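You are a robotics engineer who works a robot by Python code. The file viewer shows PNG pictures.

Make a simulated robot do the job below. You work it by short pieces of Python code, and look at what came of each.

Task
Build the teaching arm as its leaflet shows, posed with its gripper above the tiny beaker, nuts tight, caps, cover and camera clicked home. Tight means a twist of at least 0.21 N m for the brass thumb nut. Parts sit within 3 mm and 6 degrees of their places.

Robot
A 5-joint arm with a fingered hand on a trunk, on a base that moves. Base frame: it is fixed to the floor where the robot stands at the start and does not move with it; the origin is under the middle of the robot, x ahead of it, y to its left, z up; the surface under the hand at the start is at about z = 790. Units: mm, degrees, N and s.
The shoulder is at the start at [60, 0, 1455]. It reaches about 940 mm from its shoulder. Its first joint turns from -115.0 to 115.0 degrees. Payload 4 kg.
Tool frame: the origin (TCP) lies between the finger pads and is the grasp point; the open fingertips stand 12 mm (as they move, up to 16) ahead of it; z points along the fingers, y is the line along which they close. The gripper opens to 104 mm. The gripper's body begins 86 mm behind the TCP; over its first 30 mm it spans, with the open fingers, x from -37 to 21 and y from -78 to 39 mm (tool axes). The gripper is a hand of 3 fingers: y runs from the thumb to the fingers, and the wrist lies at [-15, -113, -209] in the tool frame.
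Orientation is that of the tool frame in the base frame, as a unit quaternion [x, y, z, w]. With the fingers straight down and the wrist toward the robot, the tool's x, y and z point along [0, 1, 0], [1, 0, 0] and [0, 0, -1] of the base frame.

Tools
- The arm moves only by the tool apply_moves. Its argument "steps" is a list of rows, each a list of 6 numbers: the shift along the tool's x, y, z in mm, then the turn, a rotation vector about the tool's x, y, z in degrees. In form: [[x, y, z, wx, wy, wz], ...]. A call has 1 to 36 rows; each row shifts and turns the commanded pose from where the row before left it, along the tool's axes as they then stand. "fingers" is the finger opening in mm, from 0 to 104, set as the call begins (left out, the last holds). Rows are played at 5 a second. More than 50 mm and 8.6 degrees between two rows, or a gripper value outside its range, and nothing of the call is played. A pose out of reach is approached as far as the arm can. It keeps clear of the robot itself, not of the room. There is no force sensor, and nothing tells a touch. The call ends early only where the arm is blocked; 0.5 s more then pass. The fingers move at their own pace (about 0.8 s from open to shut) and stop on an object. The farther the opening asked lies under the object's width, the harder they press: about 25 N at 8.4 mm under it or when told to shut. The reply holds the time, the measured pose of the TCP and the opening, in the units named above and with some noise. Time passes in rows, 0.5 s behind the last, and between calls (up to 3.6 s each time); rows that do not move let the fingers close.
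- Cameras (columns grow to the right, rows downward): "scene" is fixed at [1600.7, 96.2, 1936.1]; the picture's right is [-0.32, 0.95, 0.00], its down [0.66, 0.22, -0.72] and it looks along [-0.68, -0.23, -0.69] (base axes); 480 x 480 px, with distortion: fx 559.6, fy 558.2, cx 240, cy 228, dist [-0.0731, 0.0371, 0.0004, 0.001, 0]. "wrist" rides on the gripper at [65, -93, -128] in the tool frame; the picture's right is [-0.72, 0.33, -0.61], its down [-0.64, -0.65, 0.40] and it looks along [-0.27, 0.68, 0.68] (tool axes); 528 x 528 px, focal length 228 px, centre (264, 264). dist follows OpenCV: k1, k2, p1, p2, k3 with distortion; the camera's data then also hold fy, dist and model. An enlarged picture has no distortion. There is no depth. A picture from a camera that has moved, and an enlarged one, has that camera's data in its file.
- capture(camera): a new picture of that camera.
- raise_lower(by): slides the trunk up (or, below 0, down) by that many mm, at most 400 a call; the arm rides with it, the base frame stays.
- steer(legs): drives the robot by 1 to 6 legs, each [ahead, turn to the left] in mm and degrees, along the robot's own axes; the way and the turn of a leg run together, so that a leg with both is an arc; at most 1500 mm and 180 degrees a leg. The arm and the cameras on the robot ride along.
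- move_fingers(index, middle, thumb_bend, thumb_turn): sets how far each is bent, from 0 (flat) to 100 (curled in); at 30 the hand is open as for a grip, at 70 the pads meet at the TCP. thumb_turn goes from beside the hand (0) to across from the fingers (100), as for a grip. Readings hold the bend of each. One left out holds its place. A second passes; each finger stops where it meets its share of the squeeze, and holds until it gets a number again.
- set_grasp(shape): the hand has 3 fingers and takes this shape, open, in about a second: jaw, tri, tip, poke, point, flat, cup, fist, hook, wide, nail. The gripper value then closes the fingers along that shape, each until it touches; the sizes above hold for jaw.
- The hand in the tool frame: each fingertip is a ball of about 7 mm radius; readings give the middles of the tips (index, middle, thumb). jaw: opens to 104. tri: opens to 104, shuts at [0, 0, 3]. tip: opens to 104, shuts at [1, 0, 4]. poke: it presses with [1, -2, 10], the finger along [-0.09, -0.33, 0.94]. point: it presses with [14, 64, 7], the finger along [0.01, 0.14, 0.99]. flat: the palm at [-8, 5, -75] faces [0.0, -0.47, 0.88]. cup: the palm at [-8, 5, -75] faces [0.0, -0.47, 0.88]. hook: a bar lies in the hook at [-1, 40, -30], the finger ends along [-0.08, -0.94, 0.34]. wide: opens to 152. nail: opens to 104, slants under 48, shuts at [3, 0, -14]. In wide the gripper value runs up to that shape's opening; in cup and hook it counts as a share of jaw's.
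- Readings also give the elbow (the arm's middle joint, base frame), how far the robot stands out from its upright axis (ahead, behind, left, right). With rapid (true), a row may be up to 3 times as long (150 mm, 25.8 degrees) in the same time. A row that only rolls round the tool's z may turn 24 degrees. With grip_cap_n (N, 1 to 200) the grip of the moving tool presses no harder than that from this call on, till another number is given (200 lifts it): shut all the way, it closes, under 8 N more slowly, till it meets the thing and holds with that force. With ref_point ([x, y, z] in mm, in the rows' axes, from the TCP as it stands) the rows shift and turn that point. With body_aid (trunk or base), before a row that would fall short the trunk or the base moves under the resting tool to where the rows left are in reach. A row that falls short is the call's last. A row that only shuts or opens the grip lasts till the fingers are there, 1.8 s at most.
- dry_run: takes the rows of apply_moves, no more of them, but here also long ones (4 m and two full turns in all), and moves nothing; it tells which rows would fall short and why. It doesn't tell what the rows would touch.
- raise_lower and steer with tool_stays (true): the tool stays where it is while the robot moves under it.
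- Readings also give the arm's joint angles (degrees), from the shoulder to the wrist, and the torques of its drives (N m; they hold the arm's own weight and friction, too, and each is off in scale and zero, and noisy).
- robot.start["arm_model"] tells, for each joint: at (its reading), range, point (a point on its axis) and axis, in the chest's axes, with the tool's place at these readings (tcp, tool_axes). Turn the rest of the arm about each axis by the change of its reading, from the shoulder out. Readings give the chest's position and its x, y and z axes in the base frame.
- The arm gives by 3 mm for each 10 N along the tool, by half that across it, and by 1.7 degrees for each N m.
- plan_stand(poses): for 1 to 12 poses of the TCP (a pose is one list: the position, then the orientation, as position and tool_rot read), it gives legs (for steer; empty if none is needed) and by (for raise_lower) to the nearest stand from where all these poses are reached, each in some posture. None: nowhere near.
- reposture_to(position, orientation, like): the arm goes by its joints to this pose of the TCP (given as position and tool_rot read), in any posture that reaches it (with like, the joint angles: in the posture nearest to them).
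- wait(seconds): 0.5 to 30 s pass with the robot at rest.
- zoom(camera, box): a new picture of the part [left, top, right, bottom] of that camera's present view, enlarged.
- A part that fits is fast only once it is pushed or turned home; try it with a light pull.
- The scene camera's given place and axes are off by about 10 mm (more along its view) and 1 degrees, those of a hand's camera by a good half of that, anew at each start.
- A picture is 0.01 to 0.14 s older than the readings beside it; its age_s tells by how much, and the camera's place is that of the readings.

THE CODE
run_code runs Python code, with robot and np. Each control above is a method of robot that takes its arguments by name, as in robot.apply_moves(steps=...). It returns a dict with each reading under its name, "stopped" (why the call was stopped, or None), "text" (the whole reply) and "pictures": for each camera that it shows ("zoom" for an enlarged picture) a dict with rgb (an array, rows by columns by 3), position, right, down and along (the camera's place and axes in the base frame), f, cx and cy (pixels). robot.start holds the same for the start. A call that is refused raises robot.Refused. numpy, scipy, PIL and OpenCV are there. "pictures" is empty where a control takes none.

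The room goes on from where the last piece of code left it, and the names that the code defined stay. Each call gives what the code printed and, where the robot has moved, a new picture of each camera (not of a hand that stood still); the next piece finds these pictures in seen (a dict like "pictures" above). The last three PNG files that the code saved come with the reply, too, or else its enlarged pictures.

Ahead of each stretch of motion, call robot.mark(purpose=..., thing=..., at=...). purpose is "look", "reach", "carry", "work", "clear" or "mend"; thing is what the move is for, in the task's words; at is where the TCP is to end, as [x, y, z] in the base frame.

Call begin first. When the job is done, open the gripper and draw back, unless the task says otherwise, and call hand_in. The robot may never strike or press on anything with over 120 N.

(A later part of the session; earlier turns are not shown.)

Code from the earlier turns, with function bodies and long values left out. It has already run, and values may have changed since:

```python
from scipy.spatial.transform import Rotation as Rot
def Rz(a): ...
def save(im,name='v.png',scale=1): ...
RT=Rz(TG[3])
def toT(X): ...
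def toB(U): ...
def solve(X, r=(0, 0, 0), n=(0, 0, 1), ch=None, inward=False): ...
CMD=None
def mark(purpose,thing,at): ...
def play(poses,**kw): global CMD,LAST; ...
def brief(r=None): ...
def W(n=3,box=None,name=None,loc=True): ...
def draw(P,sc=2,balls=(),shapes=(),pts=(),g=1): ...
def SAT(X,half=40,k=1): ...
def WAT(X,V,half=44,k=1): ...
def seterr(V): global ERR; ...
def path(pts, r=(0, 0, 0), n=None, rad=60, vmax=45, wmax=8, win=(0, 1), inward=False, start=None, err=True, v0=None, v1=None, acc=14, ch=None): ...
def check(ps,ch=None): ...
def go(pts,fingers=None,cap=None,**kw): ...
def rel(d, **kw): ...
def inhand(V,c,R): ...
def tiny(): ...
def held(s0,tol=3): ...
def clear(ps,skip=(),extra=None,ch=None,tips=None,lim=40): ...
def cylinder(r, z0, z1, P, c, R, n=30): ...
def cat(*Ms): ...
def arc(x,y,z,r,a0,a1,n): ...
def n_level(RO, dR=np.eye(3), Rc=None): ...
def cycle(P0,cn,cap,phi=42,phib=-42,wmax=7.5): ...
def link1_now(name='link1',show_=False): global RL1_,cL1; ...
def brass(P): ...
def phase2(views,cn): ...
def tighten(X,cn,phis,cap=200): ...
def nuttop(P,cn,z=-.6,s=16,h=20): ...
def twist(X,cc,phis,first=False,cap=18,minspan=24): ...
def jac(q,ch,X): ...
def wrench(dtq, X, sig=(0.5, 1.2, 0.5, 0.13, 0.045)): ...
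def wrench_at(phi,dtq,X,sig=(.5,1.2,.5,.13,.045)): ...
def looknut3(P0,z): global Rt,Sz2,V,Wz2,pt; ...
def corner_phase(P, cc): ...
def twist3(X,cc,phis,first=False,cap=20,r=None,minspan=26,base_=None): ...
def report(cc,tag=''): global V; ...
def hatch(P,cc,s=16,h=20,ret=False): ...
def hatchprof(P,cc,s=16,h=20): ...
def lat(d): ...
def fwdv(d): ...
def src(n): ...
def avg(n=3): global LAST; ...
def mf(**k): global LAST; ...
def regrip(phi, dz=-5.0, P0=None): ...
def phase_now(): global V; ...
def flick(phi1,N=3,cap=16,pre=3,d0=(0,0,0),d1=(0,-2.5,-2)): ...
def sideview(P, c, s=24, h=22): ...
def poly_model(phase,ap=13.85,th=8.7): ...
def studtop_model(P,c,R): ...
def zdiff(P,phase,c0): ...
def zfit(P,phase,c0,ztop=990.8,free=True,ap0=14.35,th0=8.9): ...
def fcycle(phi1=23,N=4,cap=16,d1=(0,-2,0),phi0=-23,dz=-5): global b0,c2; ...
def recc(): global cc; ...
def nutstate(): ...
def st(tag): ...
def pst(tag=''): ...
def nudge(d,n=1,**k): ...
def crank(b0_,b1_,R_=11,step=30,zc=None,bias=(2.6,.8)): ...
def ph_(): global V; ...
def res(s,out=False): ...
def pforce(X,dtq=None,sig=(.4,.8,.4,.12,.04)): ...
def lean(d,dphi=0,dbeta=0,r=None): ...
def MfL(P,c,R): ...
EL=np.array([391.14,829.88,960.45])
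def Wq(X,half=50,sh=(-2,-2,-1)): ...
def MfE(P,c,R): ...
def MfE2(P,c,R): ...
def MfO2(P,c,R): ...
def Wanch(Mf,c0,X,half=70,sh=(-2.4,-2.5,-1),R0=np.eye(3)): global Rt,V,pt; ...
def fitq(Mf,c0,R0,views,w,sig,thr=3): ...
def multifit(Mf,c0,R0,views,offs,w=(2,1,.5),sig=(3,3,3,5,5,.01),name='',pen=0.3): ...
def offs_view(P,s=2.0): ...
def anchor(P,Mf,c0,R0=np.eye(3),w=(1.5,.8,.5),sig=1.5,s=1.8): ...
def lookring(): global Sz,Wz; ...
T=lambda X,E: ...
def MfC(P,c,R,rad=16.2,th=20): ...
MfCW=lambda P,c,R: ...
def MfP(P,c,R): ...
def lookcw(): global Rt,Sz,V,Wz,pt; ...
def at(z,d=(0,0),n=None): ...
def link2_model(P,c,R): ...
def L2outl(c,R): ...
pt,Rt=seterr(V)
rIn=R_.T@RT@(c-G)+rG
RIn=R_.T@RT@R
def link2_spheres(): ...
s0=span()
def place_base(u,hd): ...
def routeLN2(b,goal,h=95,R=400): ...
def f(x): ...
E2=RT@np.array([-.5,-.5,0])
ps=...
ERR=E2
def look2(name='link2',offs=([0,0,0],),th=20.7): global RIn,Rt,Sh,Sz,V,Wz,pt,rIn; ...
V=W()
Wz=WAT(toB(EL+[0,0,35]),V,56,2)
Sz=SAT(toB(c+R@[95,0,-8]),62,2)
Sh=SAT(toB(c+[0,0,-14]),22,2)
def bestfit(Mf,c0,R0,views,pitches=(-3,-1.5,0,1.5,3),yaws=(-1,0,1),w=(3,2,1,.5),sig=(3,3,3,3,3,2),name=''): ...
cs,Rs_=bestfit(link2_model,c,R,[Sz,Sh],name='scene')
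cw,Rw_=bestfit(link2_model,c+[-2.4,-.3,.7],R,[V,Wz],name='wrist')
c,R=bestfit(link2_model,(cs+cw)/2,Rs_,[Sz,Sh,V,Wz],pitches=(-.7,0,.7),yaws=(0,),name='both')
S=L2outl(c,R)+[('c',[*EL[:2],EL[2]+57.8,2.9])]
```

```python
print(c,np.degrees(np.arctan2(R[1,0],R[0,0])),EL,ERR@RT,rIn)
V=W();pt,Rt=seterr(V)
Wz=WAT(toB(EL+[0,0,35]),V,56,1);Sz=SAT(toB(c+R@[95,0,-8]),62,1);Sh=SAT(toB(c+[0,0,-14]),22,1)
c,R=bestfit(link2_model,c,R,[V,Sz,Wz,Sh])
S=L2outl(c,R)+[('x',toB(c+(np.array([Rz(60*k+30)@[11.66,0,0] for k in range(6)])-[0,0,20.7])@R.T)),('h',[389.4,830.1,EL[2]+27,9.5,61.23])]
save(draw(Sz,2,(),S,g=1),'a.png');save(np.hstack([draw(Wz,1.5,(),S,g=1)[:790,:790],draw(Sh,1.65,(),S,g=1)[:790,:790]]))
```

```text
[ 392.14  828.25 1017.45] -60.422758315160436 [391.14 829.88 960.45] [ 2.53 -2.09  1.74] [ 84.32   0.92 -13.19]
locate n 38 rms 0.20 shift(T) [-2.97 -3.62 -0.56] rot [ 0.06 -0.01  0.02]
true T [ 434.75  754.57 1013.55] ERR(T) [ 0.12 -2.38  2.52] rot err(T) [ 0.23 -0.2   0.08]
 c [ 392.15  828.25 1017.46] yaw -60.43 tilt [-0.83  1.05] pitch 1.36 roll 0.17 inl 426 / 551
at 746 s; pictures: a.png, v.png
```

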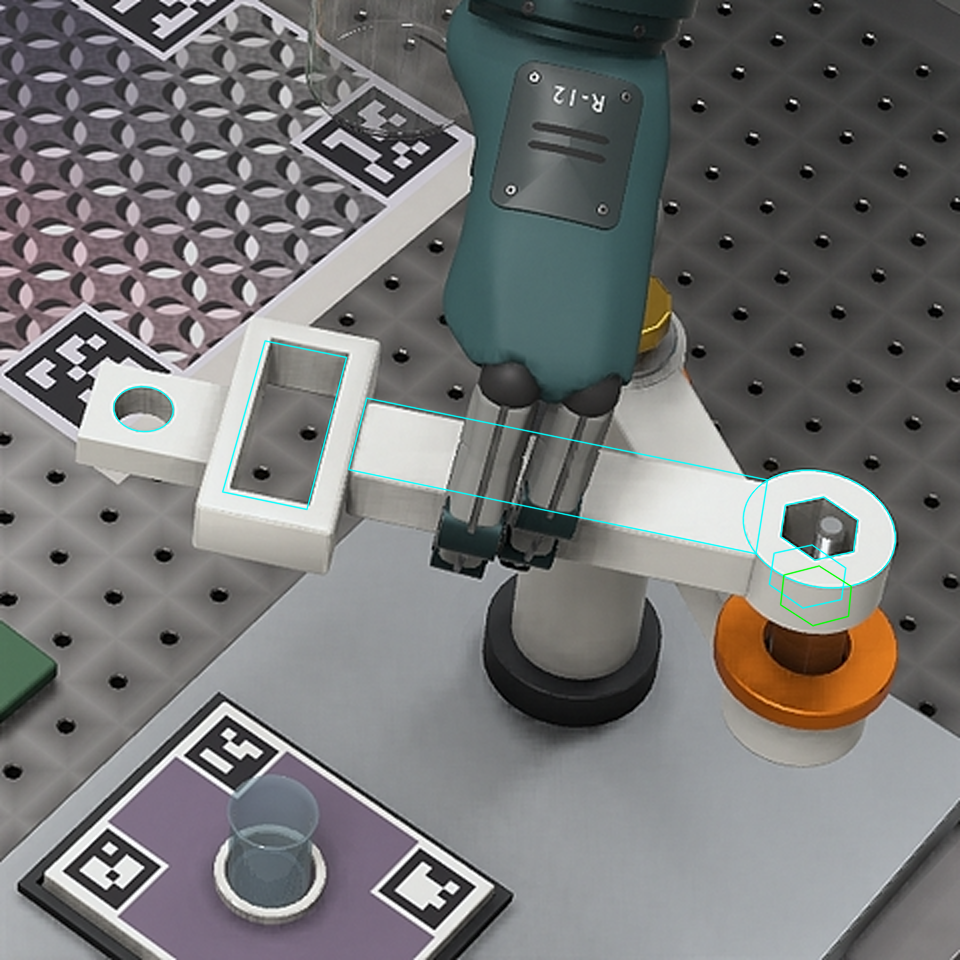

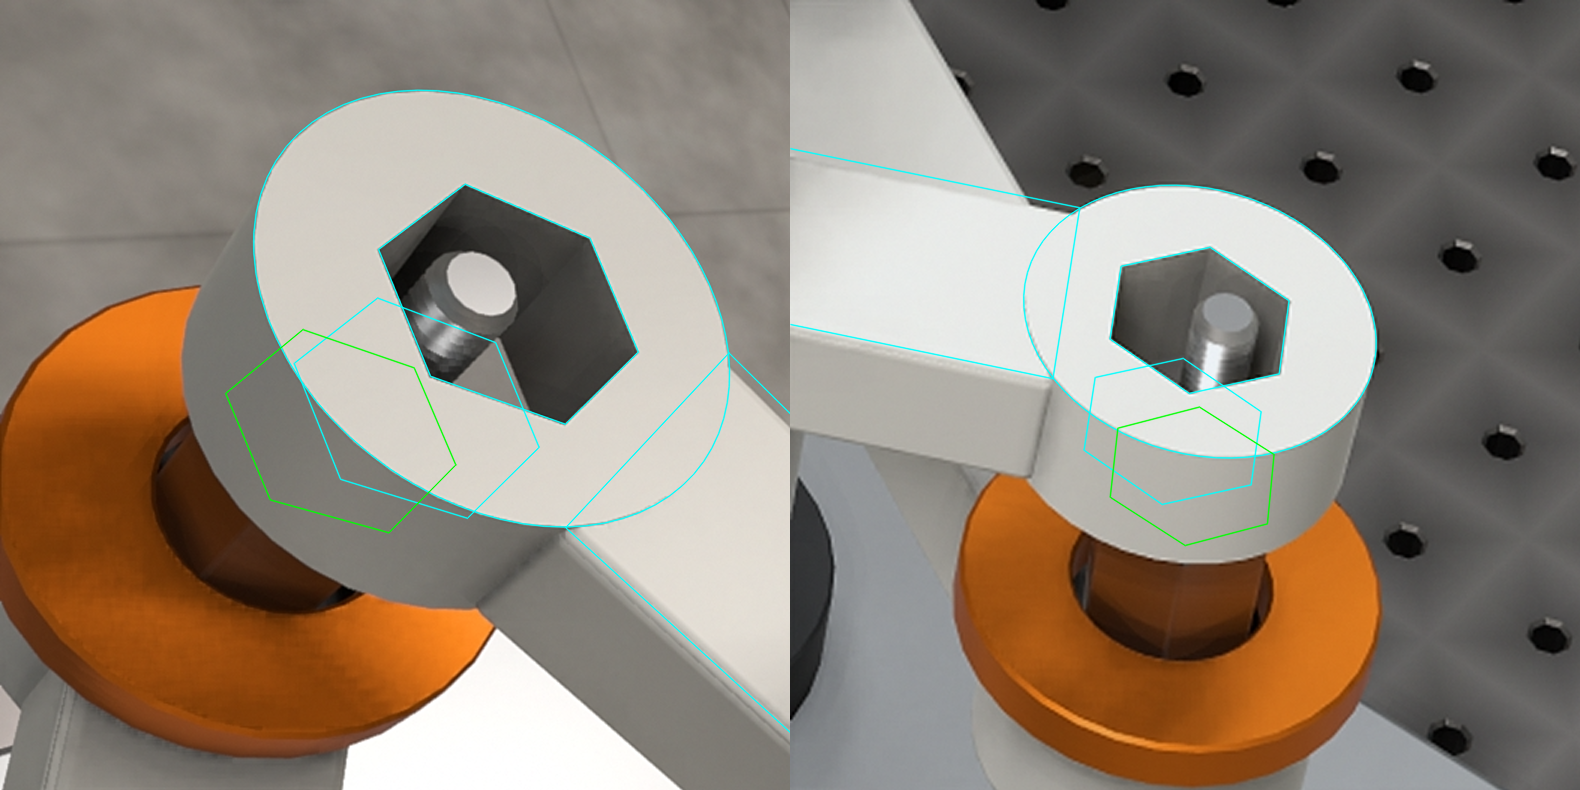

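```python
def MfT(P,c,R): return cat(arc(0,0,57.8,2.9,0,350,24),cylinder(3.9,50,55.5,P,c,R,10))
E0=np.array([389.4,830.1,EL[2]])
cs,_=multifit(MfT,E0,np.eye(3),[Wz,Sh],[[0,0,0],[1,0,0],[-1,0,0],[0,1,0],[0,-1,0]],w=(1.5,.8,.5),sig=(2,2,1,.01,.01,.01),name='stud',pen=1)
rIn,RIn=inhand(V,c,R);print(rIn)
print('hub bottom',c-20.7*R[:,2],'stud',cs)
dR=Rt@CMD[1].T
nl=n_level(RIn,dR);print('n now',CMD[1].T@[0,0,-1.],'n level',nl)
# predicted yaw after levelling
rb=rIn+RIn@[0,0,-20.7]
p1,R1=solve(toB([cs[0],cs[1],EL[2]+30])-ERR,rb,nl)
Rp=RT.T@dR@R1@RIn;print('yaw',np.degrees(np.arctan2(Rp[1,0],Rp[0,0])),np.degrees(Rp[:2,2]))
print('link1 dir',np.degrees(np.arctan2(cs[1]-716.6,cs[0]-328.8)))
save(np.hstack([draw(Wz,1.5,(),[('x',toB(cs+arc(0,0,57.8,2.9,0,360,36)[0]))],g=1)[:790,:790],draw(Sh,1.65,(),[('x',toB(cs+arc(0,0,57.8,2.9,0,360,36)[0]))],g=1)[:790,:790]]))
```

```text
stud c [389.42 830.12 960.22] yaw 0.00 tilt [-0.  0.] inl 86 / 87 all [85, 85, 86, 86, 84]
[ 84.38   2.12 -11.66]
hub bottom [392.45 827.87 996.77] stud [389.42 830.12 960.22]
n now [0.09 0.01 1.  ] n level [0.07 0.01 1.  ]
yaw -62.04423611955852 [ 0.01 -0.  ]
link1 dir 61.898262207793046
at 746 s; pictures: v.png
```

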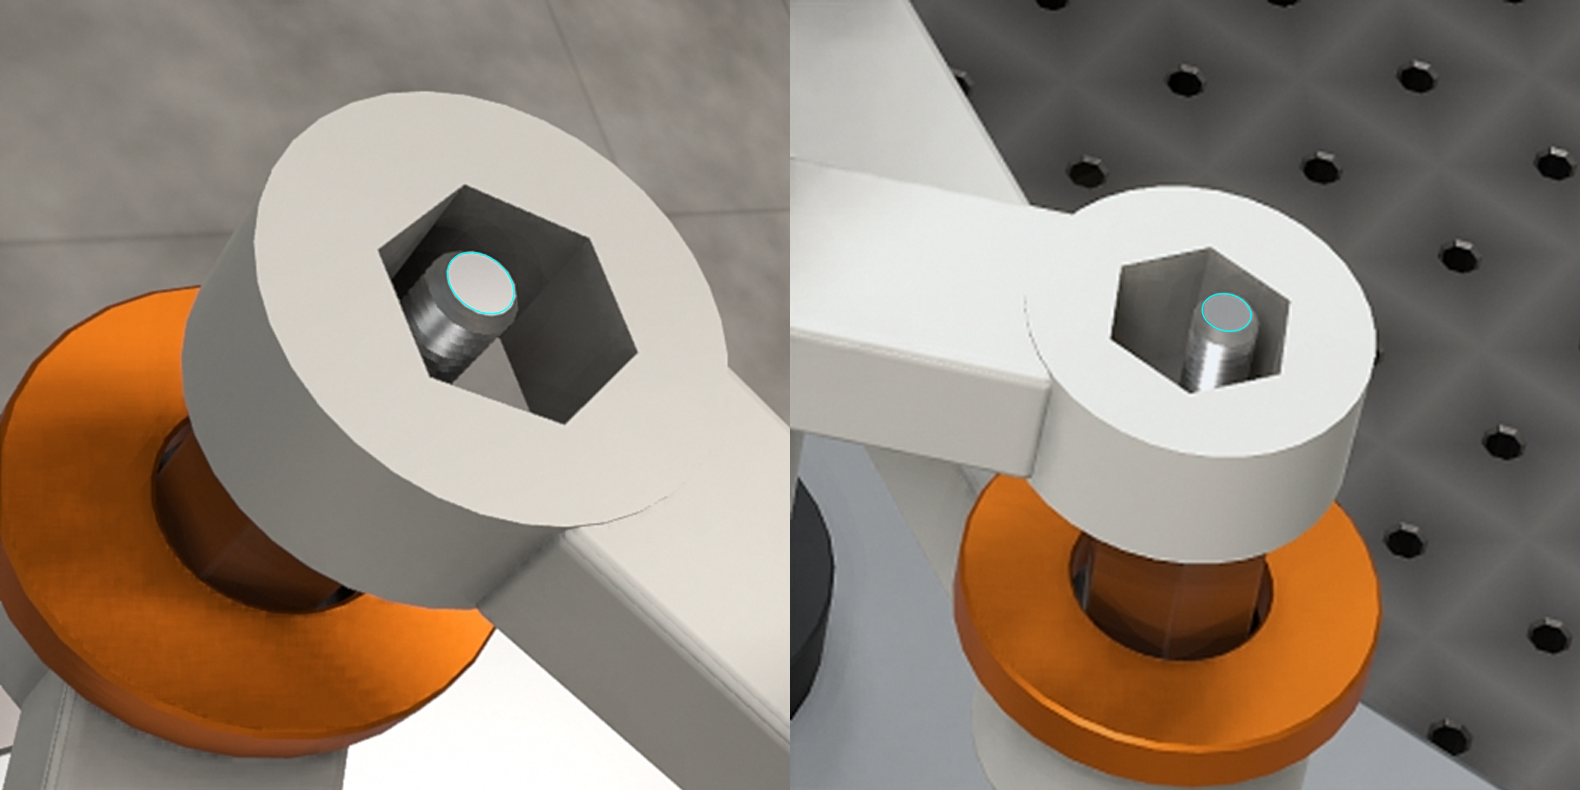

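```python
EL=np.array([389.42,830.12,960.3])
mark('carry','link 2',toB([432,756,1007]))
go([[EL[0],EL[1],EL[2]+33.5],[EL[0],EL[1],EL[2]+30]],r=rb,rad=2,vmax=3,v0=2,v1=1.5)
def look3(show_=True):
    global V,pt,Rt,rIn,RIn,Sz,Wz,Sh,c,R,cs,rb
    V=W();pt,Rt=seterr(V);c0=toT(pt+Rt@rIn);R0=RT.T@Rt@RIn
    Wz=WAT(toB(EL+[0,0,35]),V,56,1);Sz=SAT(toB(c0+R0@[95,0,-8]),62,1);Sh=SAT(toB(c0+[0,0,-10]),22,1)
    c,R=bestfit(link2_model,c0,R0,[V,Sz,Wz,Sh]);r2,R2=inhand(V,c,R)
    print('   in hand',r2,'moved',r2-rIn,'rot',np.degrees(Rot.from_matrix(R2@RIn.T).as_rotvec()));rIn,RIn=r2,R2;rb=rIn+RIn@[0,0,-20.7]
    cs,_=multifit(MfT,EL,np.eye(3),[Wz,Sh],[[0,0,0],[1,0,0],[-1,0,0],[0,1,0],[0,-1,0]],w=(1.5,.8,.5),sig=(2,2,1,.01,.01,.01),name='stud',pen=1)
    print('bottom off',c-20.7*R[:,2]-cs,'top off',c-cs)
    S=L2outl(c,R)+[('x',toB(cs+arc(0,0,57.8,2.9,0,360,36)[0]))]
    save(draw(Sz,2,(),S,g=1),'a.png');save(np.hstack([draw(Wz,1.5,(),S,g=1)[:790,:790],draw(Sh,1.65,(),S,g=1)[:790,:790]]))
look3()
```

```text
locate n 35 rms 0.21 shift(T) [-3.08 -2.   -0.65] rot [ 0.03 -0.06  0.02]
true T [ 432.85  757.02 1007.44] ERR(T) [ 0.96 -2.38  2.72] rot err(T) [ 0.35 -0.16 -0.12]
 c [ 390.1   830.62 1011.59] yaw -60.95 tilt [-0.78  0.97] pitch 1.27 roll 0.16 inl 419 / 558
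   in hand [ 84.38   2.05 -11.73] moved [ 0.01 -0.07 -0.07] rot [ 0.08 -0.03  0.58]
stud c [389.45 830.16 960.34] yaw -0.00 tilt [-0. -0.] inl 84 / 85 all [83, 84, 83, 84, 83]
bottom off [ 0.94  0.1  30.56] top off [ 0.66  0.45 51.26]
at 747 s; pictures: scene, wrist, a.png, v.png
```

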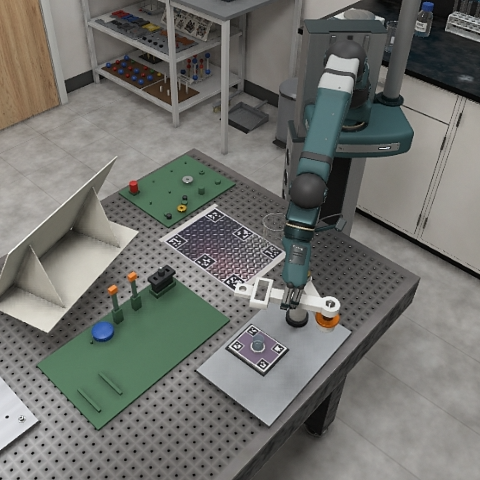

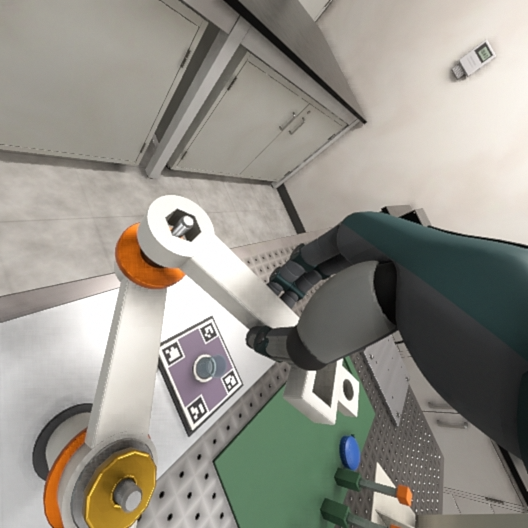

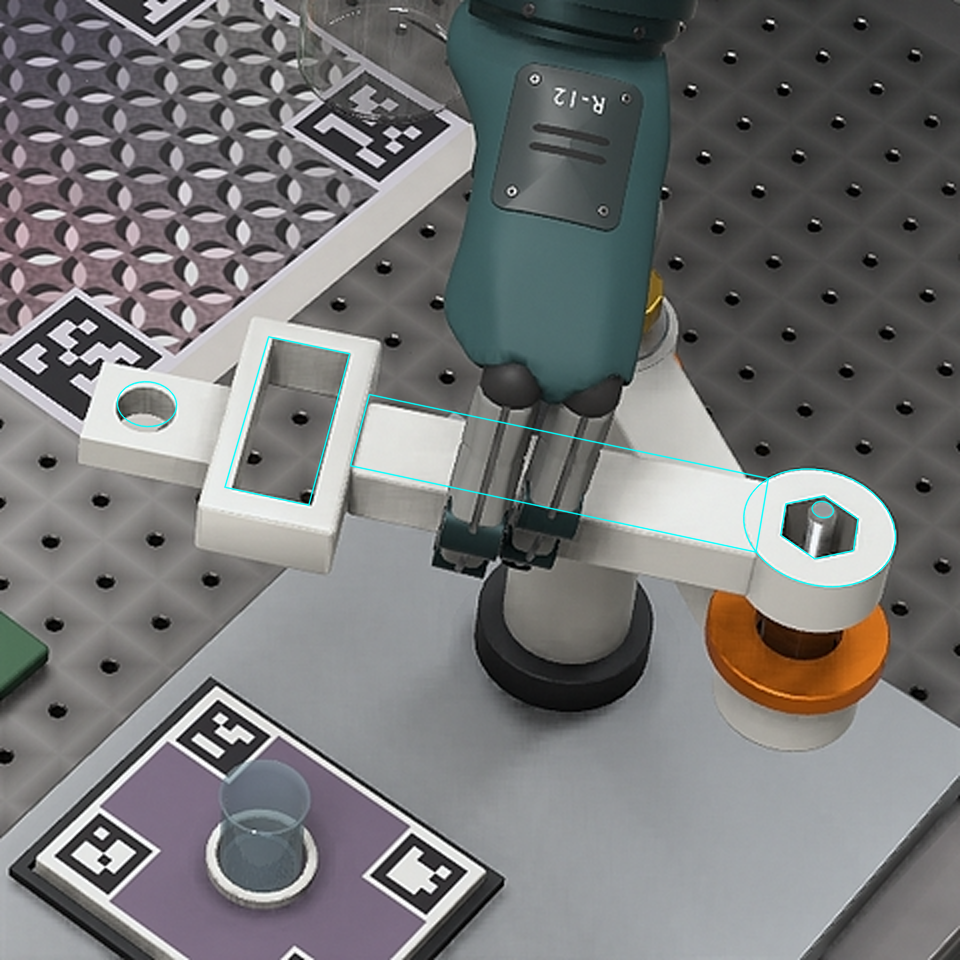

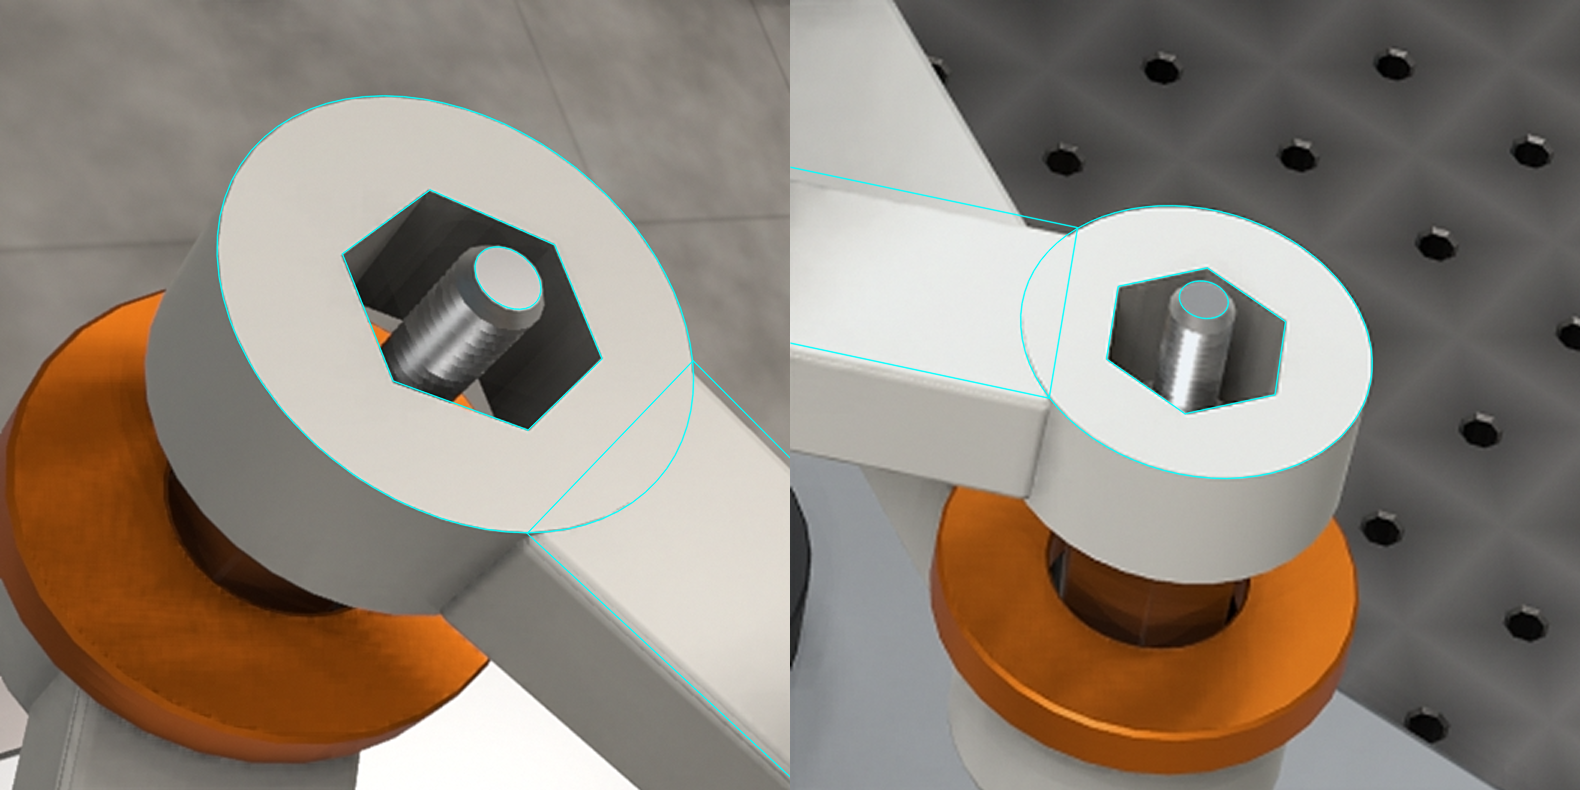

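```python
rel([[-0.9,-0.1,-1.2],[-0.9,-0.1,-7]],r=rb,rad=.5,vmax=1.5,v0=1,v1=1.5)
look3()
```

```text
locate n 33 rms 0.26 shift(T) [-3.25 -2.99  0.23] rot [ 0.08 -0.04  0.02]
true T [431.25 756.62 999.77] ERR(T) [ 0.23 -2.69  2.05] rot err(T) [ 0.38 -0.14 -0.12]
 c [ 388.94  830.43 1004.72] yaw -60.63 tilt [-0.56  0.38] pitch 0.66 roll 0.24 inl 396 / 545
   in hand [ 84.26   2.57 -12.46] moved [-0.12  0.52 -0.73] rot [-0.14  0.57 -0.29]
stud c [389.49 830.16 960.33] yaw 0.00 tilt [-0.  0.] inl 77 / 80 all [77, 76, 77, 74, 77]
bottom off [-0.34  0.13 23.69] top off [-0.54  0.27 44.39]
at 748 s; pictures: scene, wrist, a.png, v.png
```

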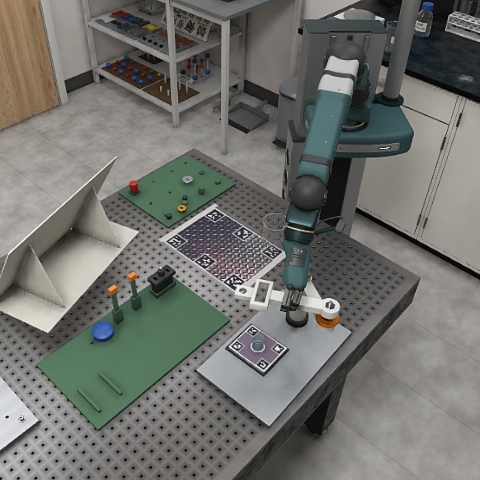

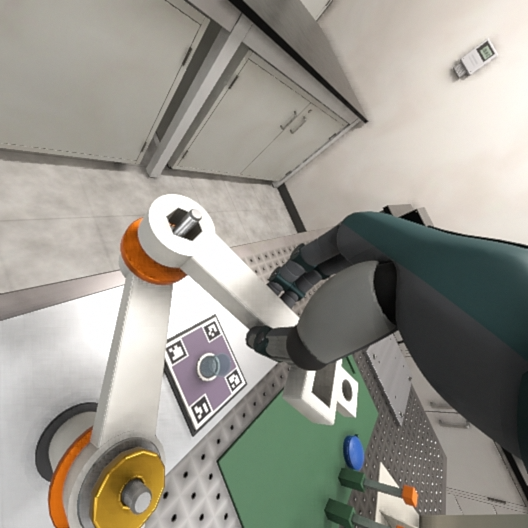

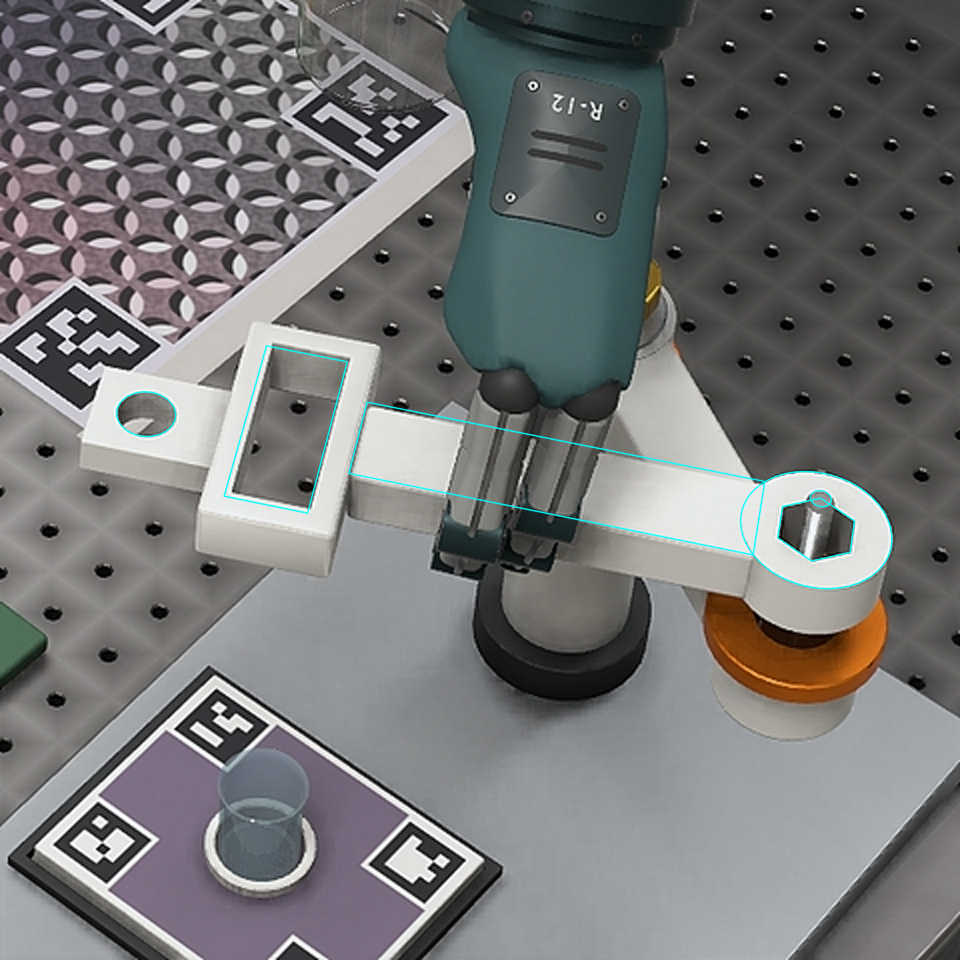

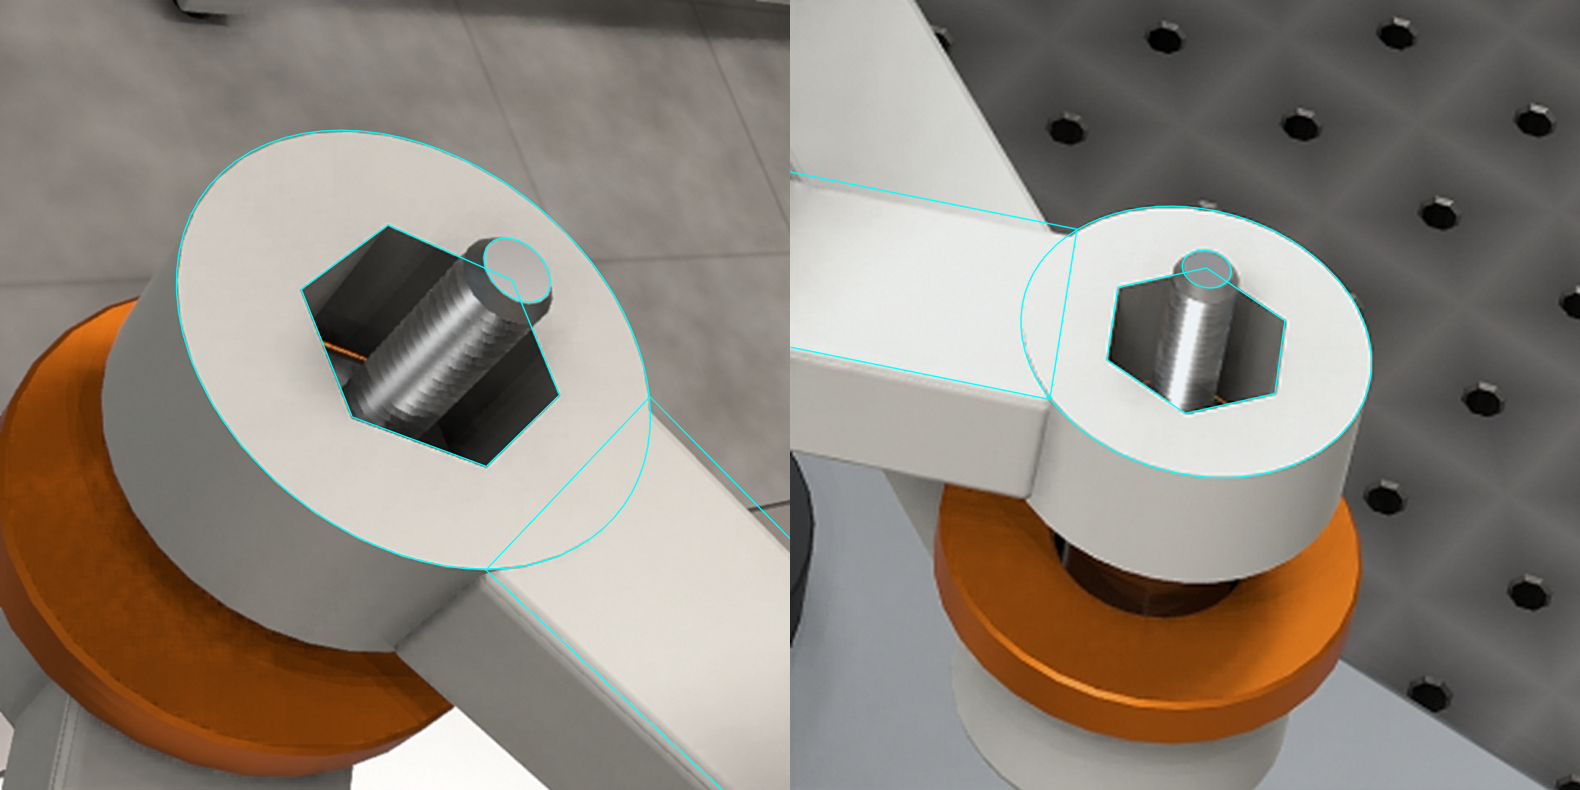

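```python
Wb=WAT(toB(EL+[0,0,33]),V,20,1);Sb=SAT(toB(c+[0,0,0]),10,1)
hb=[('x',toB(c+(np.array([Rz(60*k+30)@[11.66,0,0] for k in range(6)])-[0,0,20.7])@R.T))]
S=hb+[('h',[cs[0],cs[1],cs[2]+24,9.5,61.9])]
A=np.hstack([draw(Wb,1.5,(),(),g=.6)[:790,:790],draw(Sb,1.65,(),(),g=.6)[:790,:790]])
B=np.hstack([draw(Wb,1.5,(),S,g=.6)[:790,:790],draw(Sb,1.65,(),S,g=.6)[:790,:790]])
save(A,'a.png');save(B)
print(toT(Wb['position'])-c, toT(Sb['position'])-c)
```

```text
[-80.04 -53.16 114.38] [716.17 360.36 924.31]
at 748 s; pictures: a.png, v.png
```

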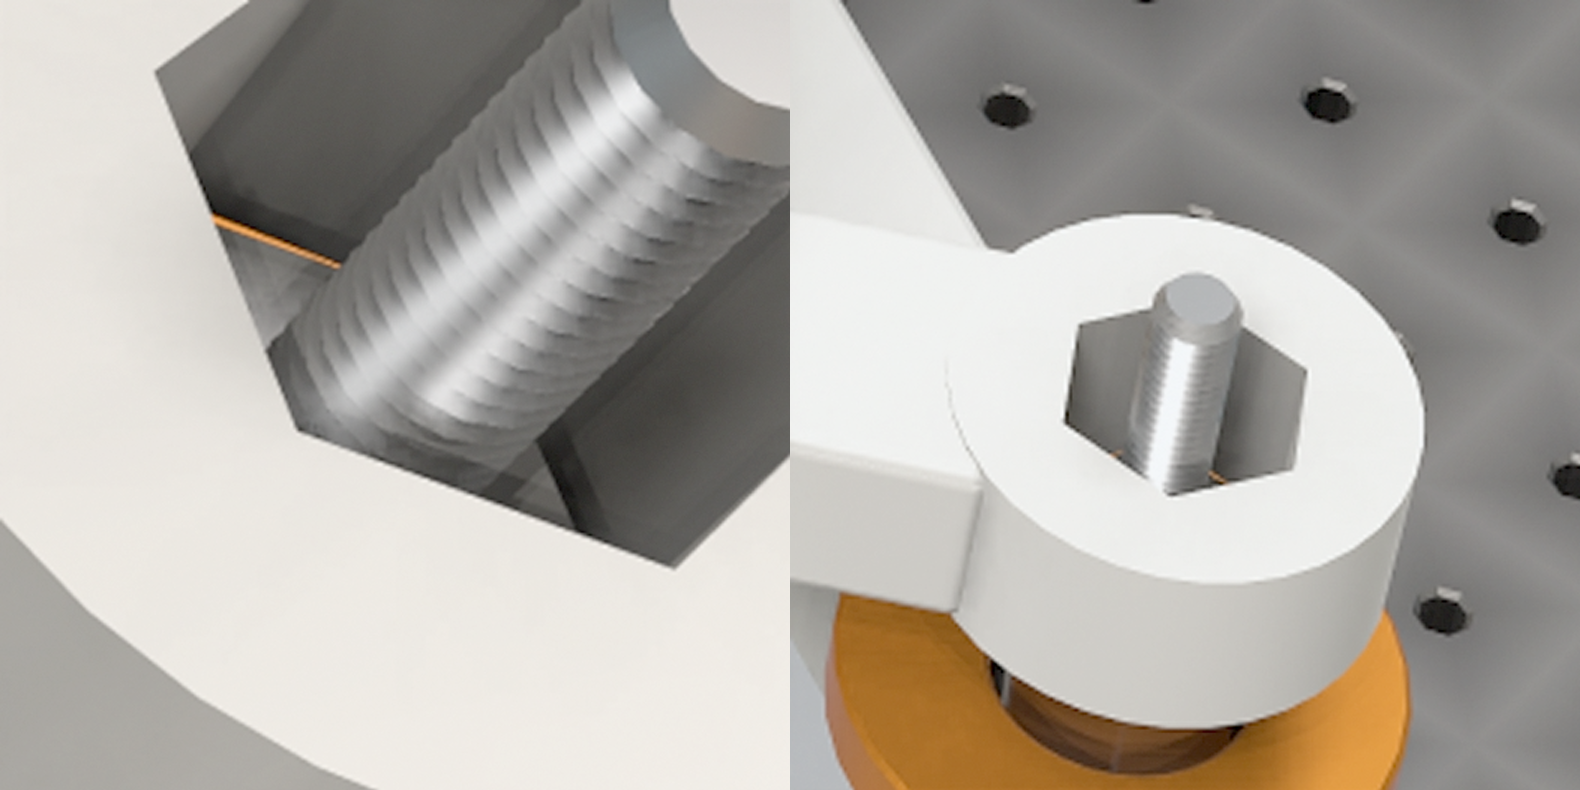

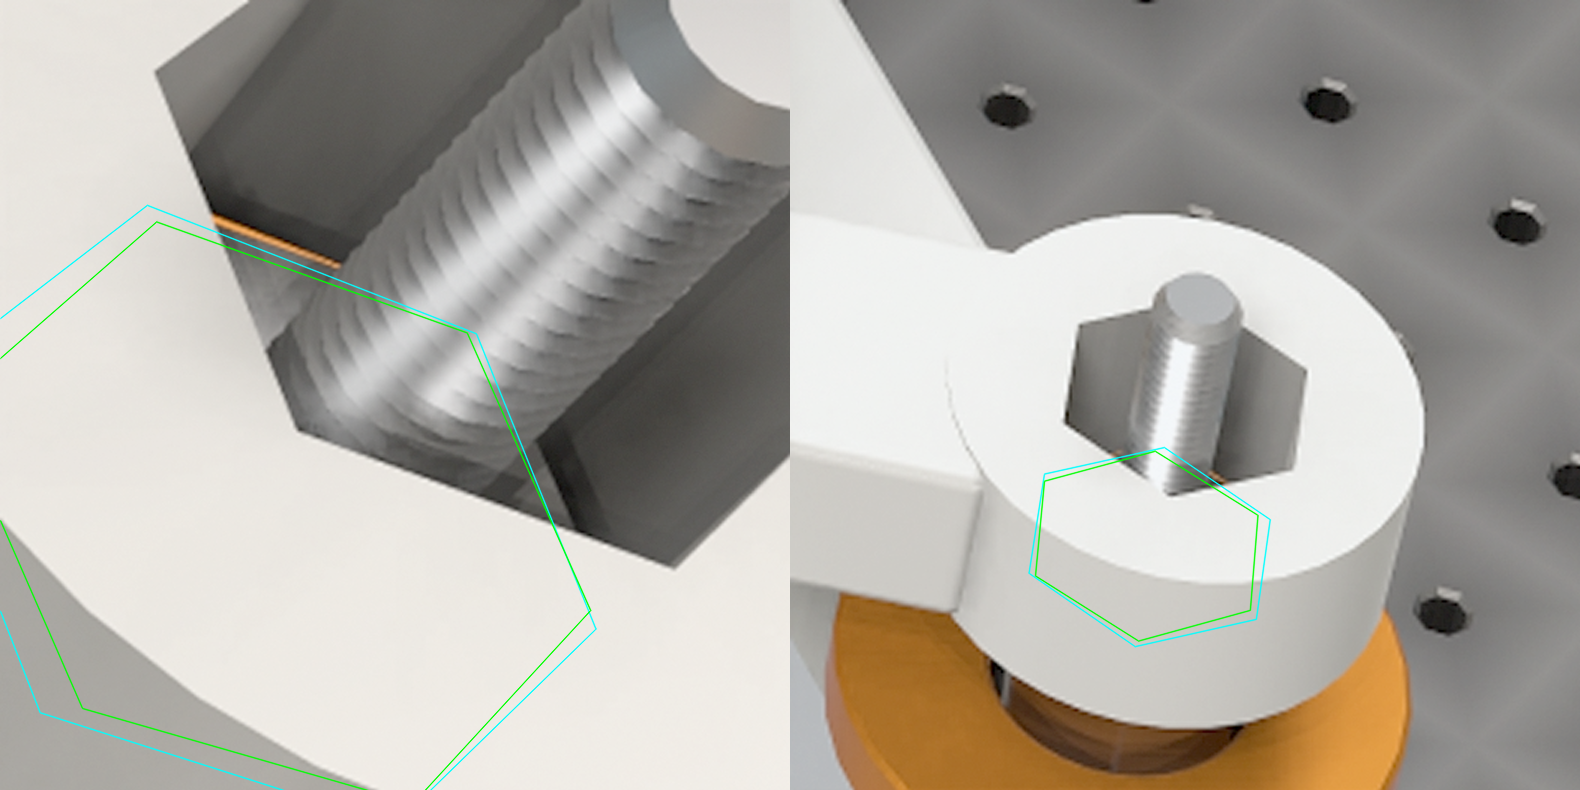

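```python
rel([[0.6,0,0],[0.6,0,-4]],r=rb,rad=.3,vmax=1.2,v0=.8,v1=1.2)
look3()
```

```text
locate n 32 rms 0.21 shift(T) [-1.59 -2.07  0.23] rot [ 0.01 -0.06 -0.03]
true T [431.75 757.11 996.33] ERR(T) [ 0.15 -2.2   2.61] rot err(T) [ 0.35 -0.11 -0.16]
 c [ 389.28  829.98 1005.28] yaw -60.34 tilt [ 0.79 -1.81] pitch -1.91 roll 0.14 inl 411 / 593
   in hand [ 83.21   1.85 -16.4 ] moved [-1.06 -0.72 -3.94] rot [-0.06  2.58 -0.35]
stud c [389.38 830.44 960.45] yaw -0.00 tilt [-0. -0.] inl 75 / 79 all [75, 75, 75, 74, 74]
bottom off [-0.39  0.2  24.13] top off [-0.1  -0.46 44.83]
at 749 s; pictures: scene, wrist, a.png, v.png
```

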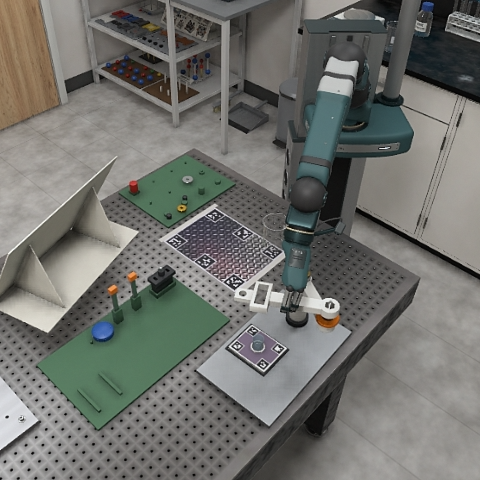

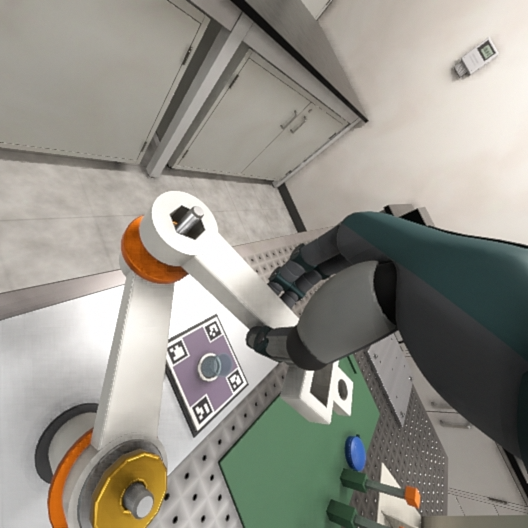

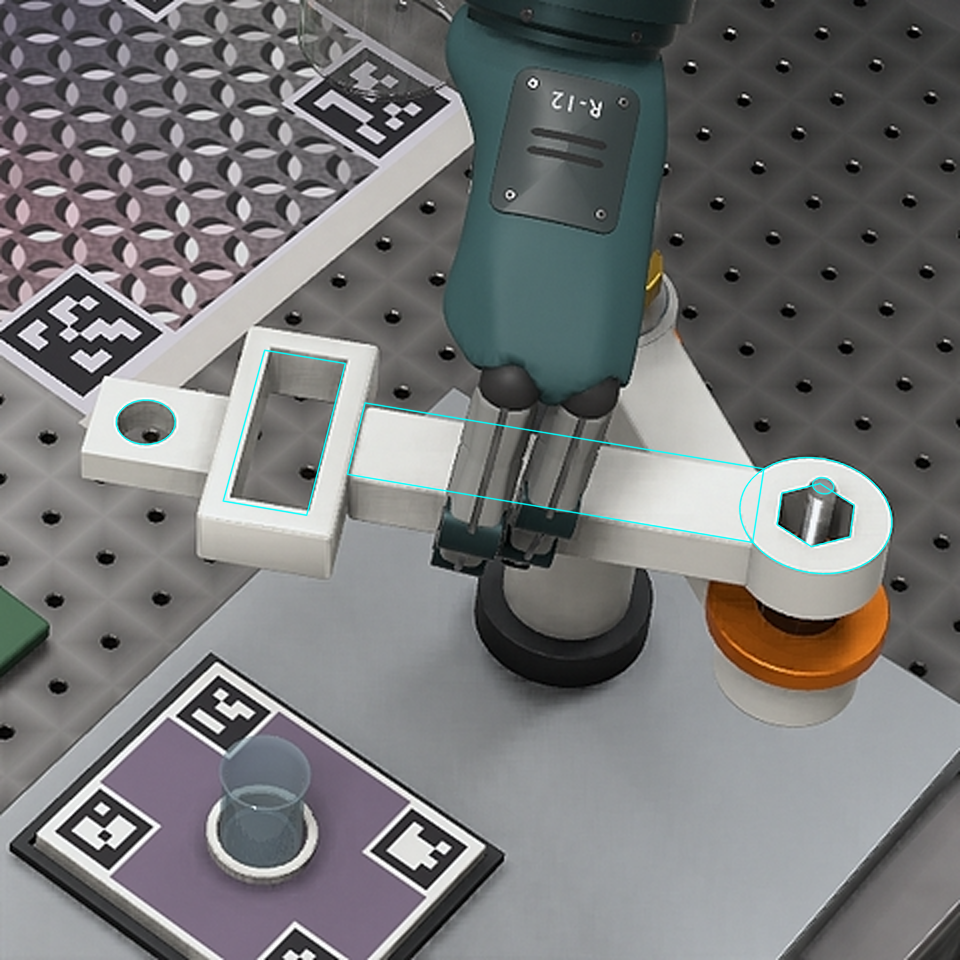

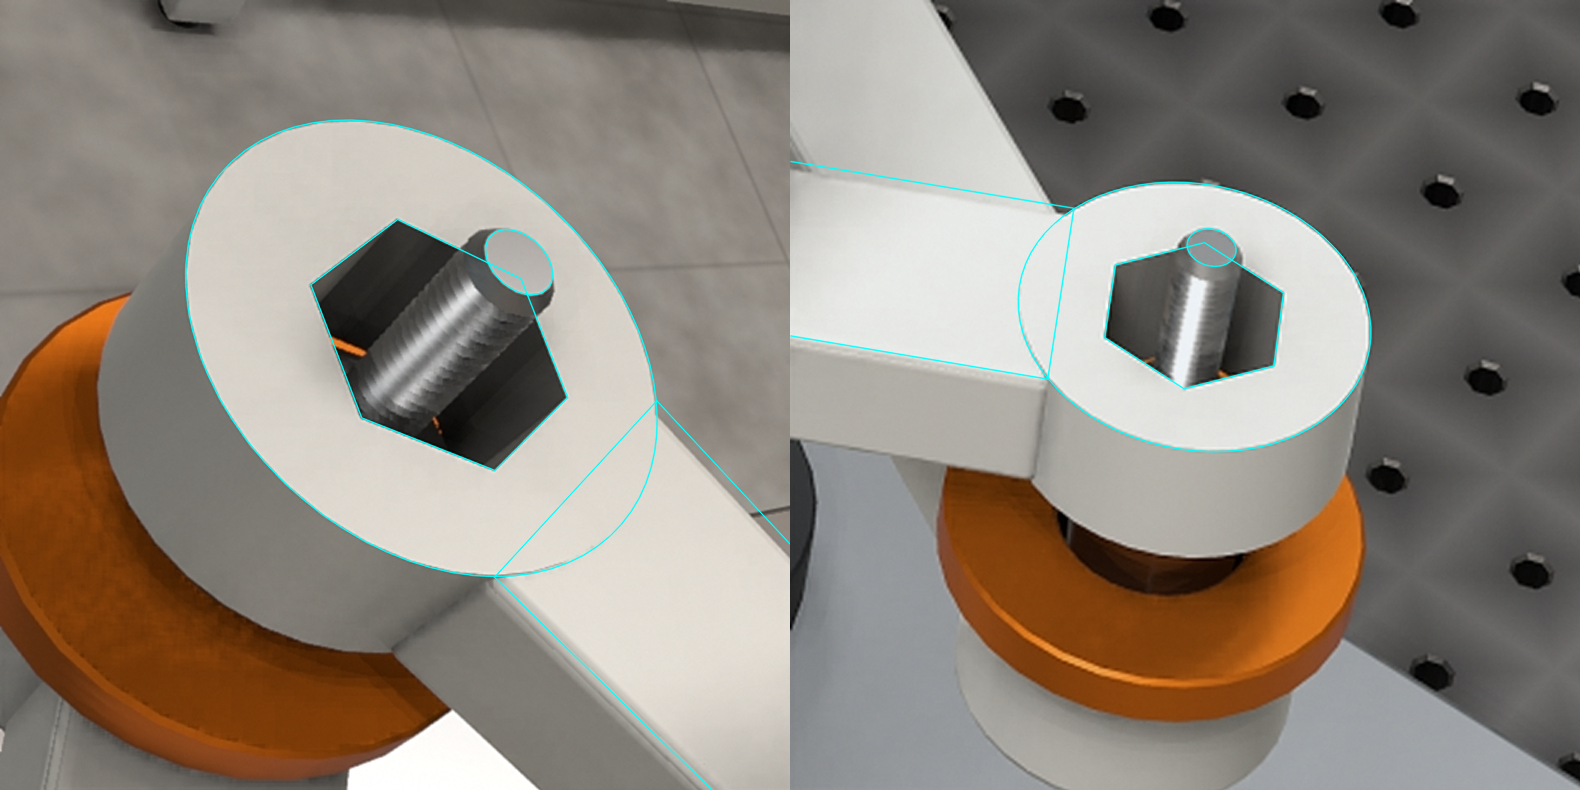

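```python
def bore():
    global Wb,Sb
    Wb=WAT(toB(EL+[0,0,30]),V,20,1);Sb=SAT(toB(c+[0,0,0]),10,1)
    hb=[('x',toB(c+(np.array([Rz(60*k+30)@[11.66,0,0] for k in range(6)])-[0,0,20.0])@R.T))]
    S=hb+[('h',[cs[0],cs[1],cs[2]+24.7,9.5,61.9])]
    A=np.hstack([draw(Wb,1.5,(),(),g=.6)[:790,:790],draw(Sb,1.65,(),(),g=.6)[:790,:790]])
    B=np.hstack([draw(Wb,1.5,(),S,g=.6)[:790,:790],draw(Sb,1.65,(),S,g=.6)[:790,:790]])
    save(A,'a.png');save(B)
bore()
```

```text
at 749 s; pictures: a.png, v.png
```

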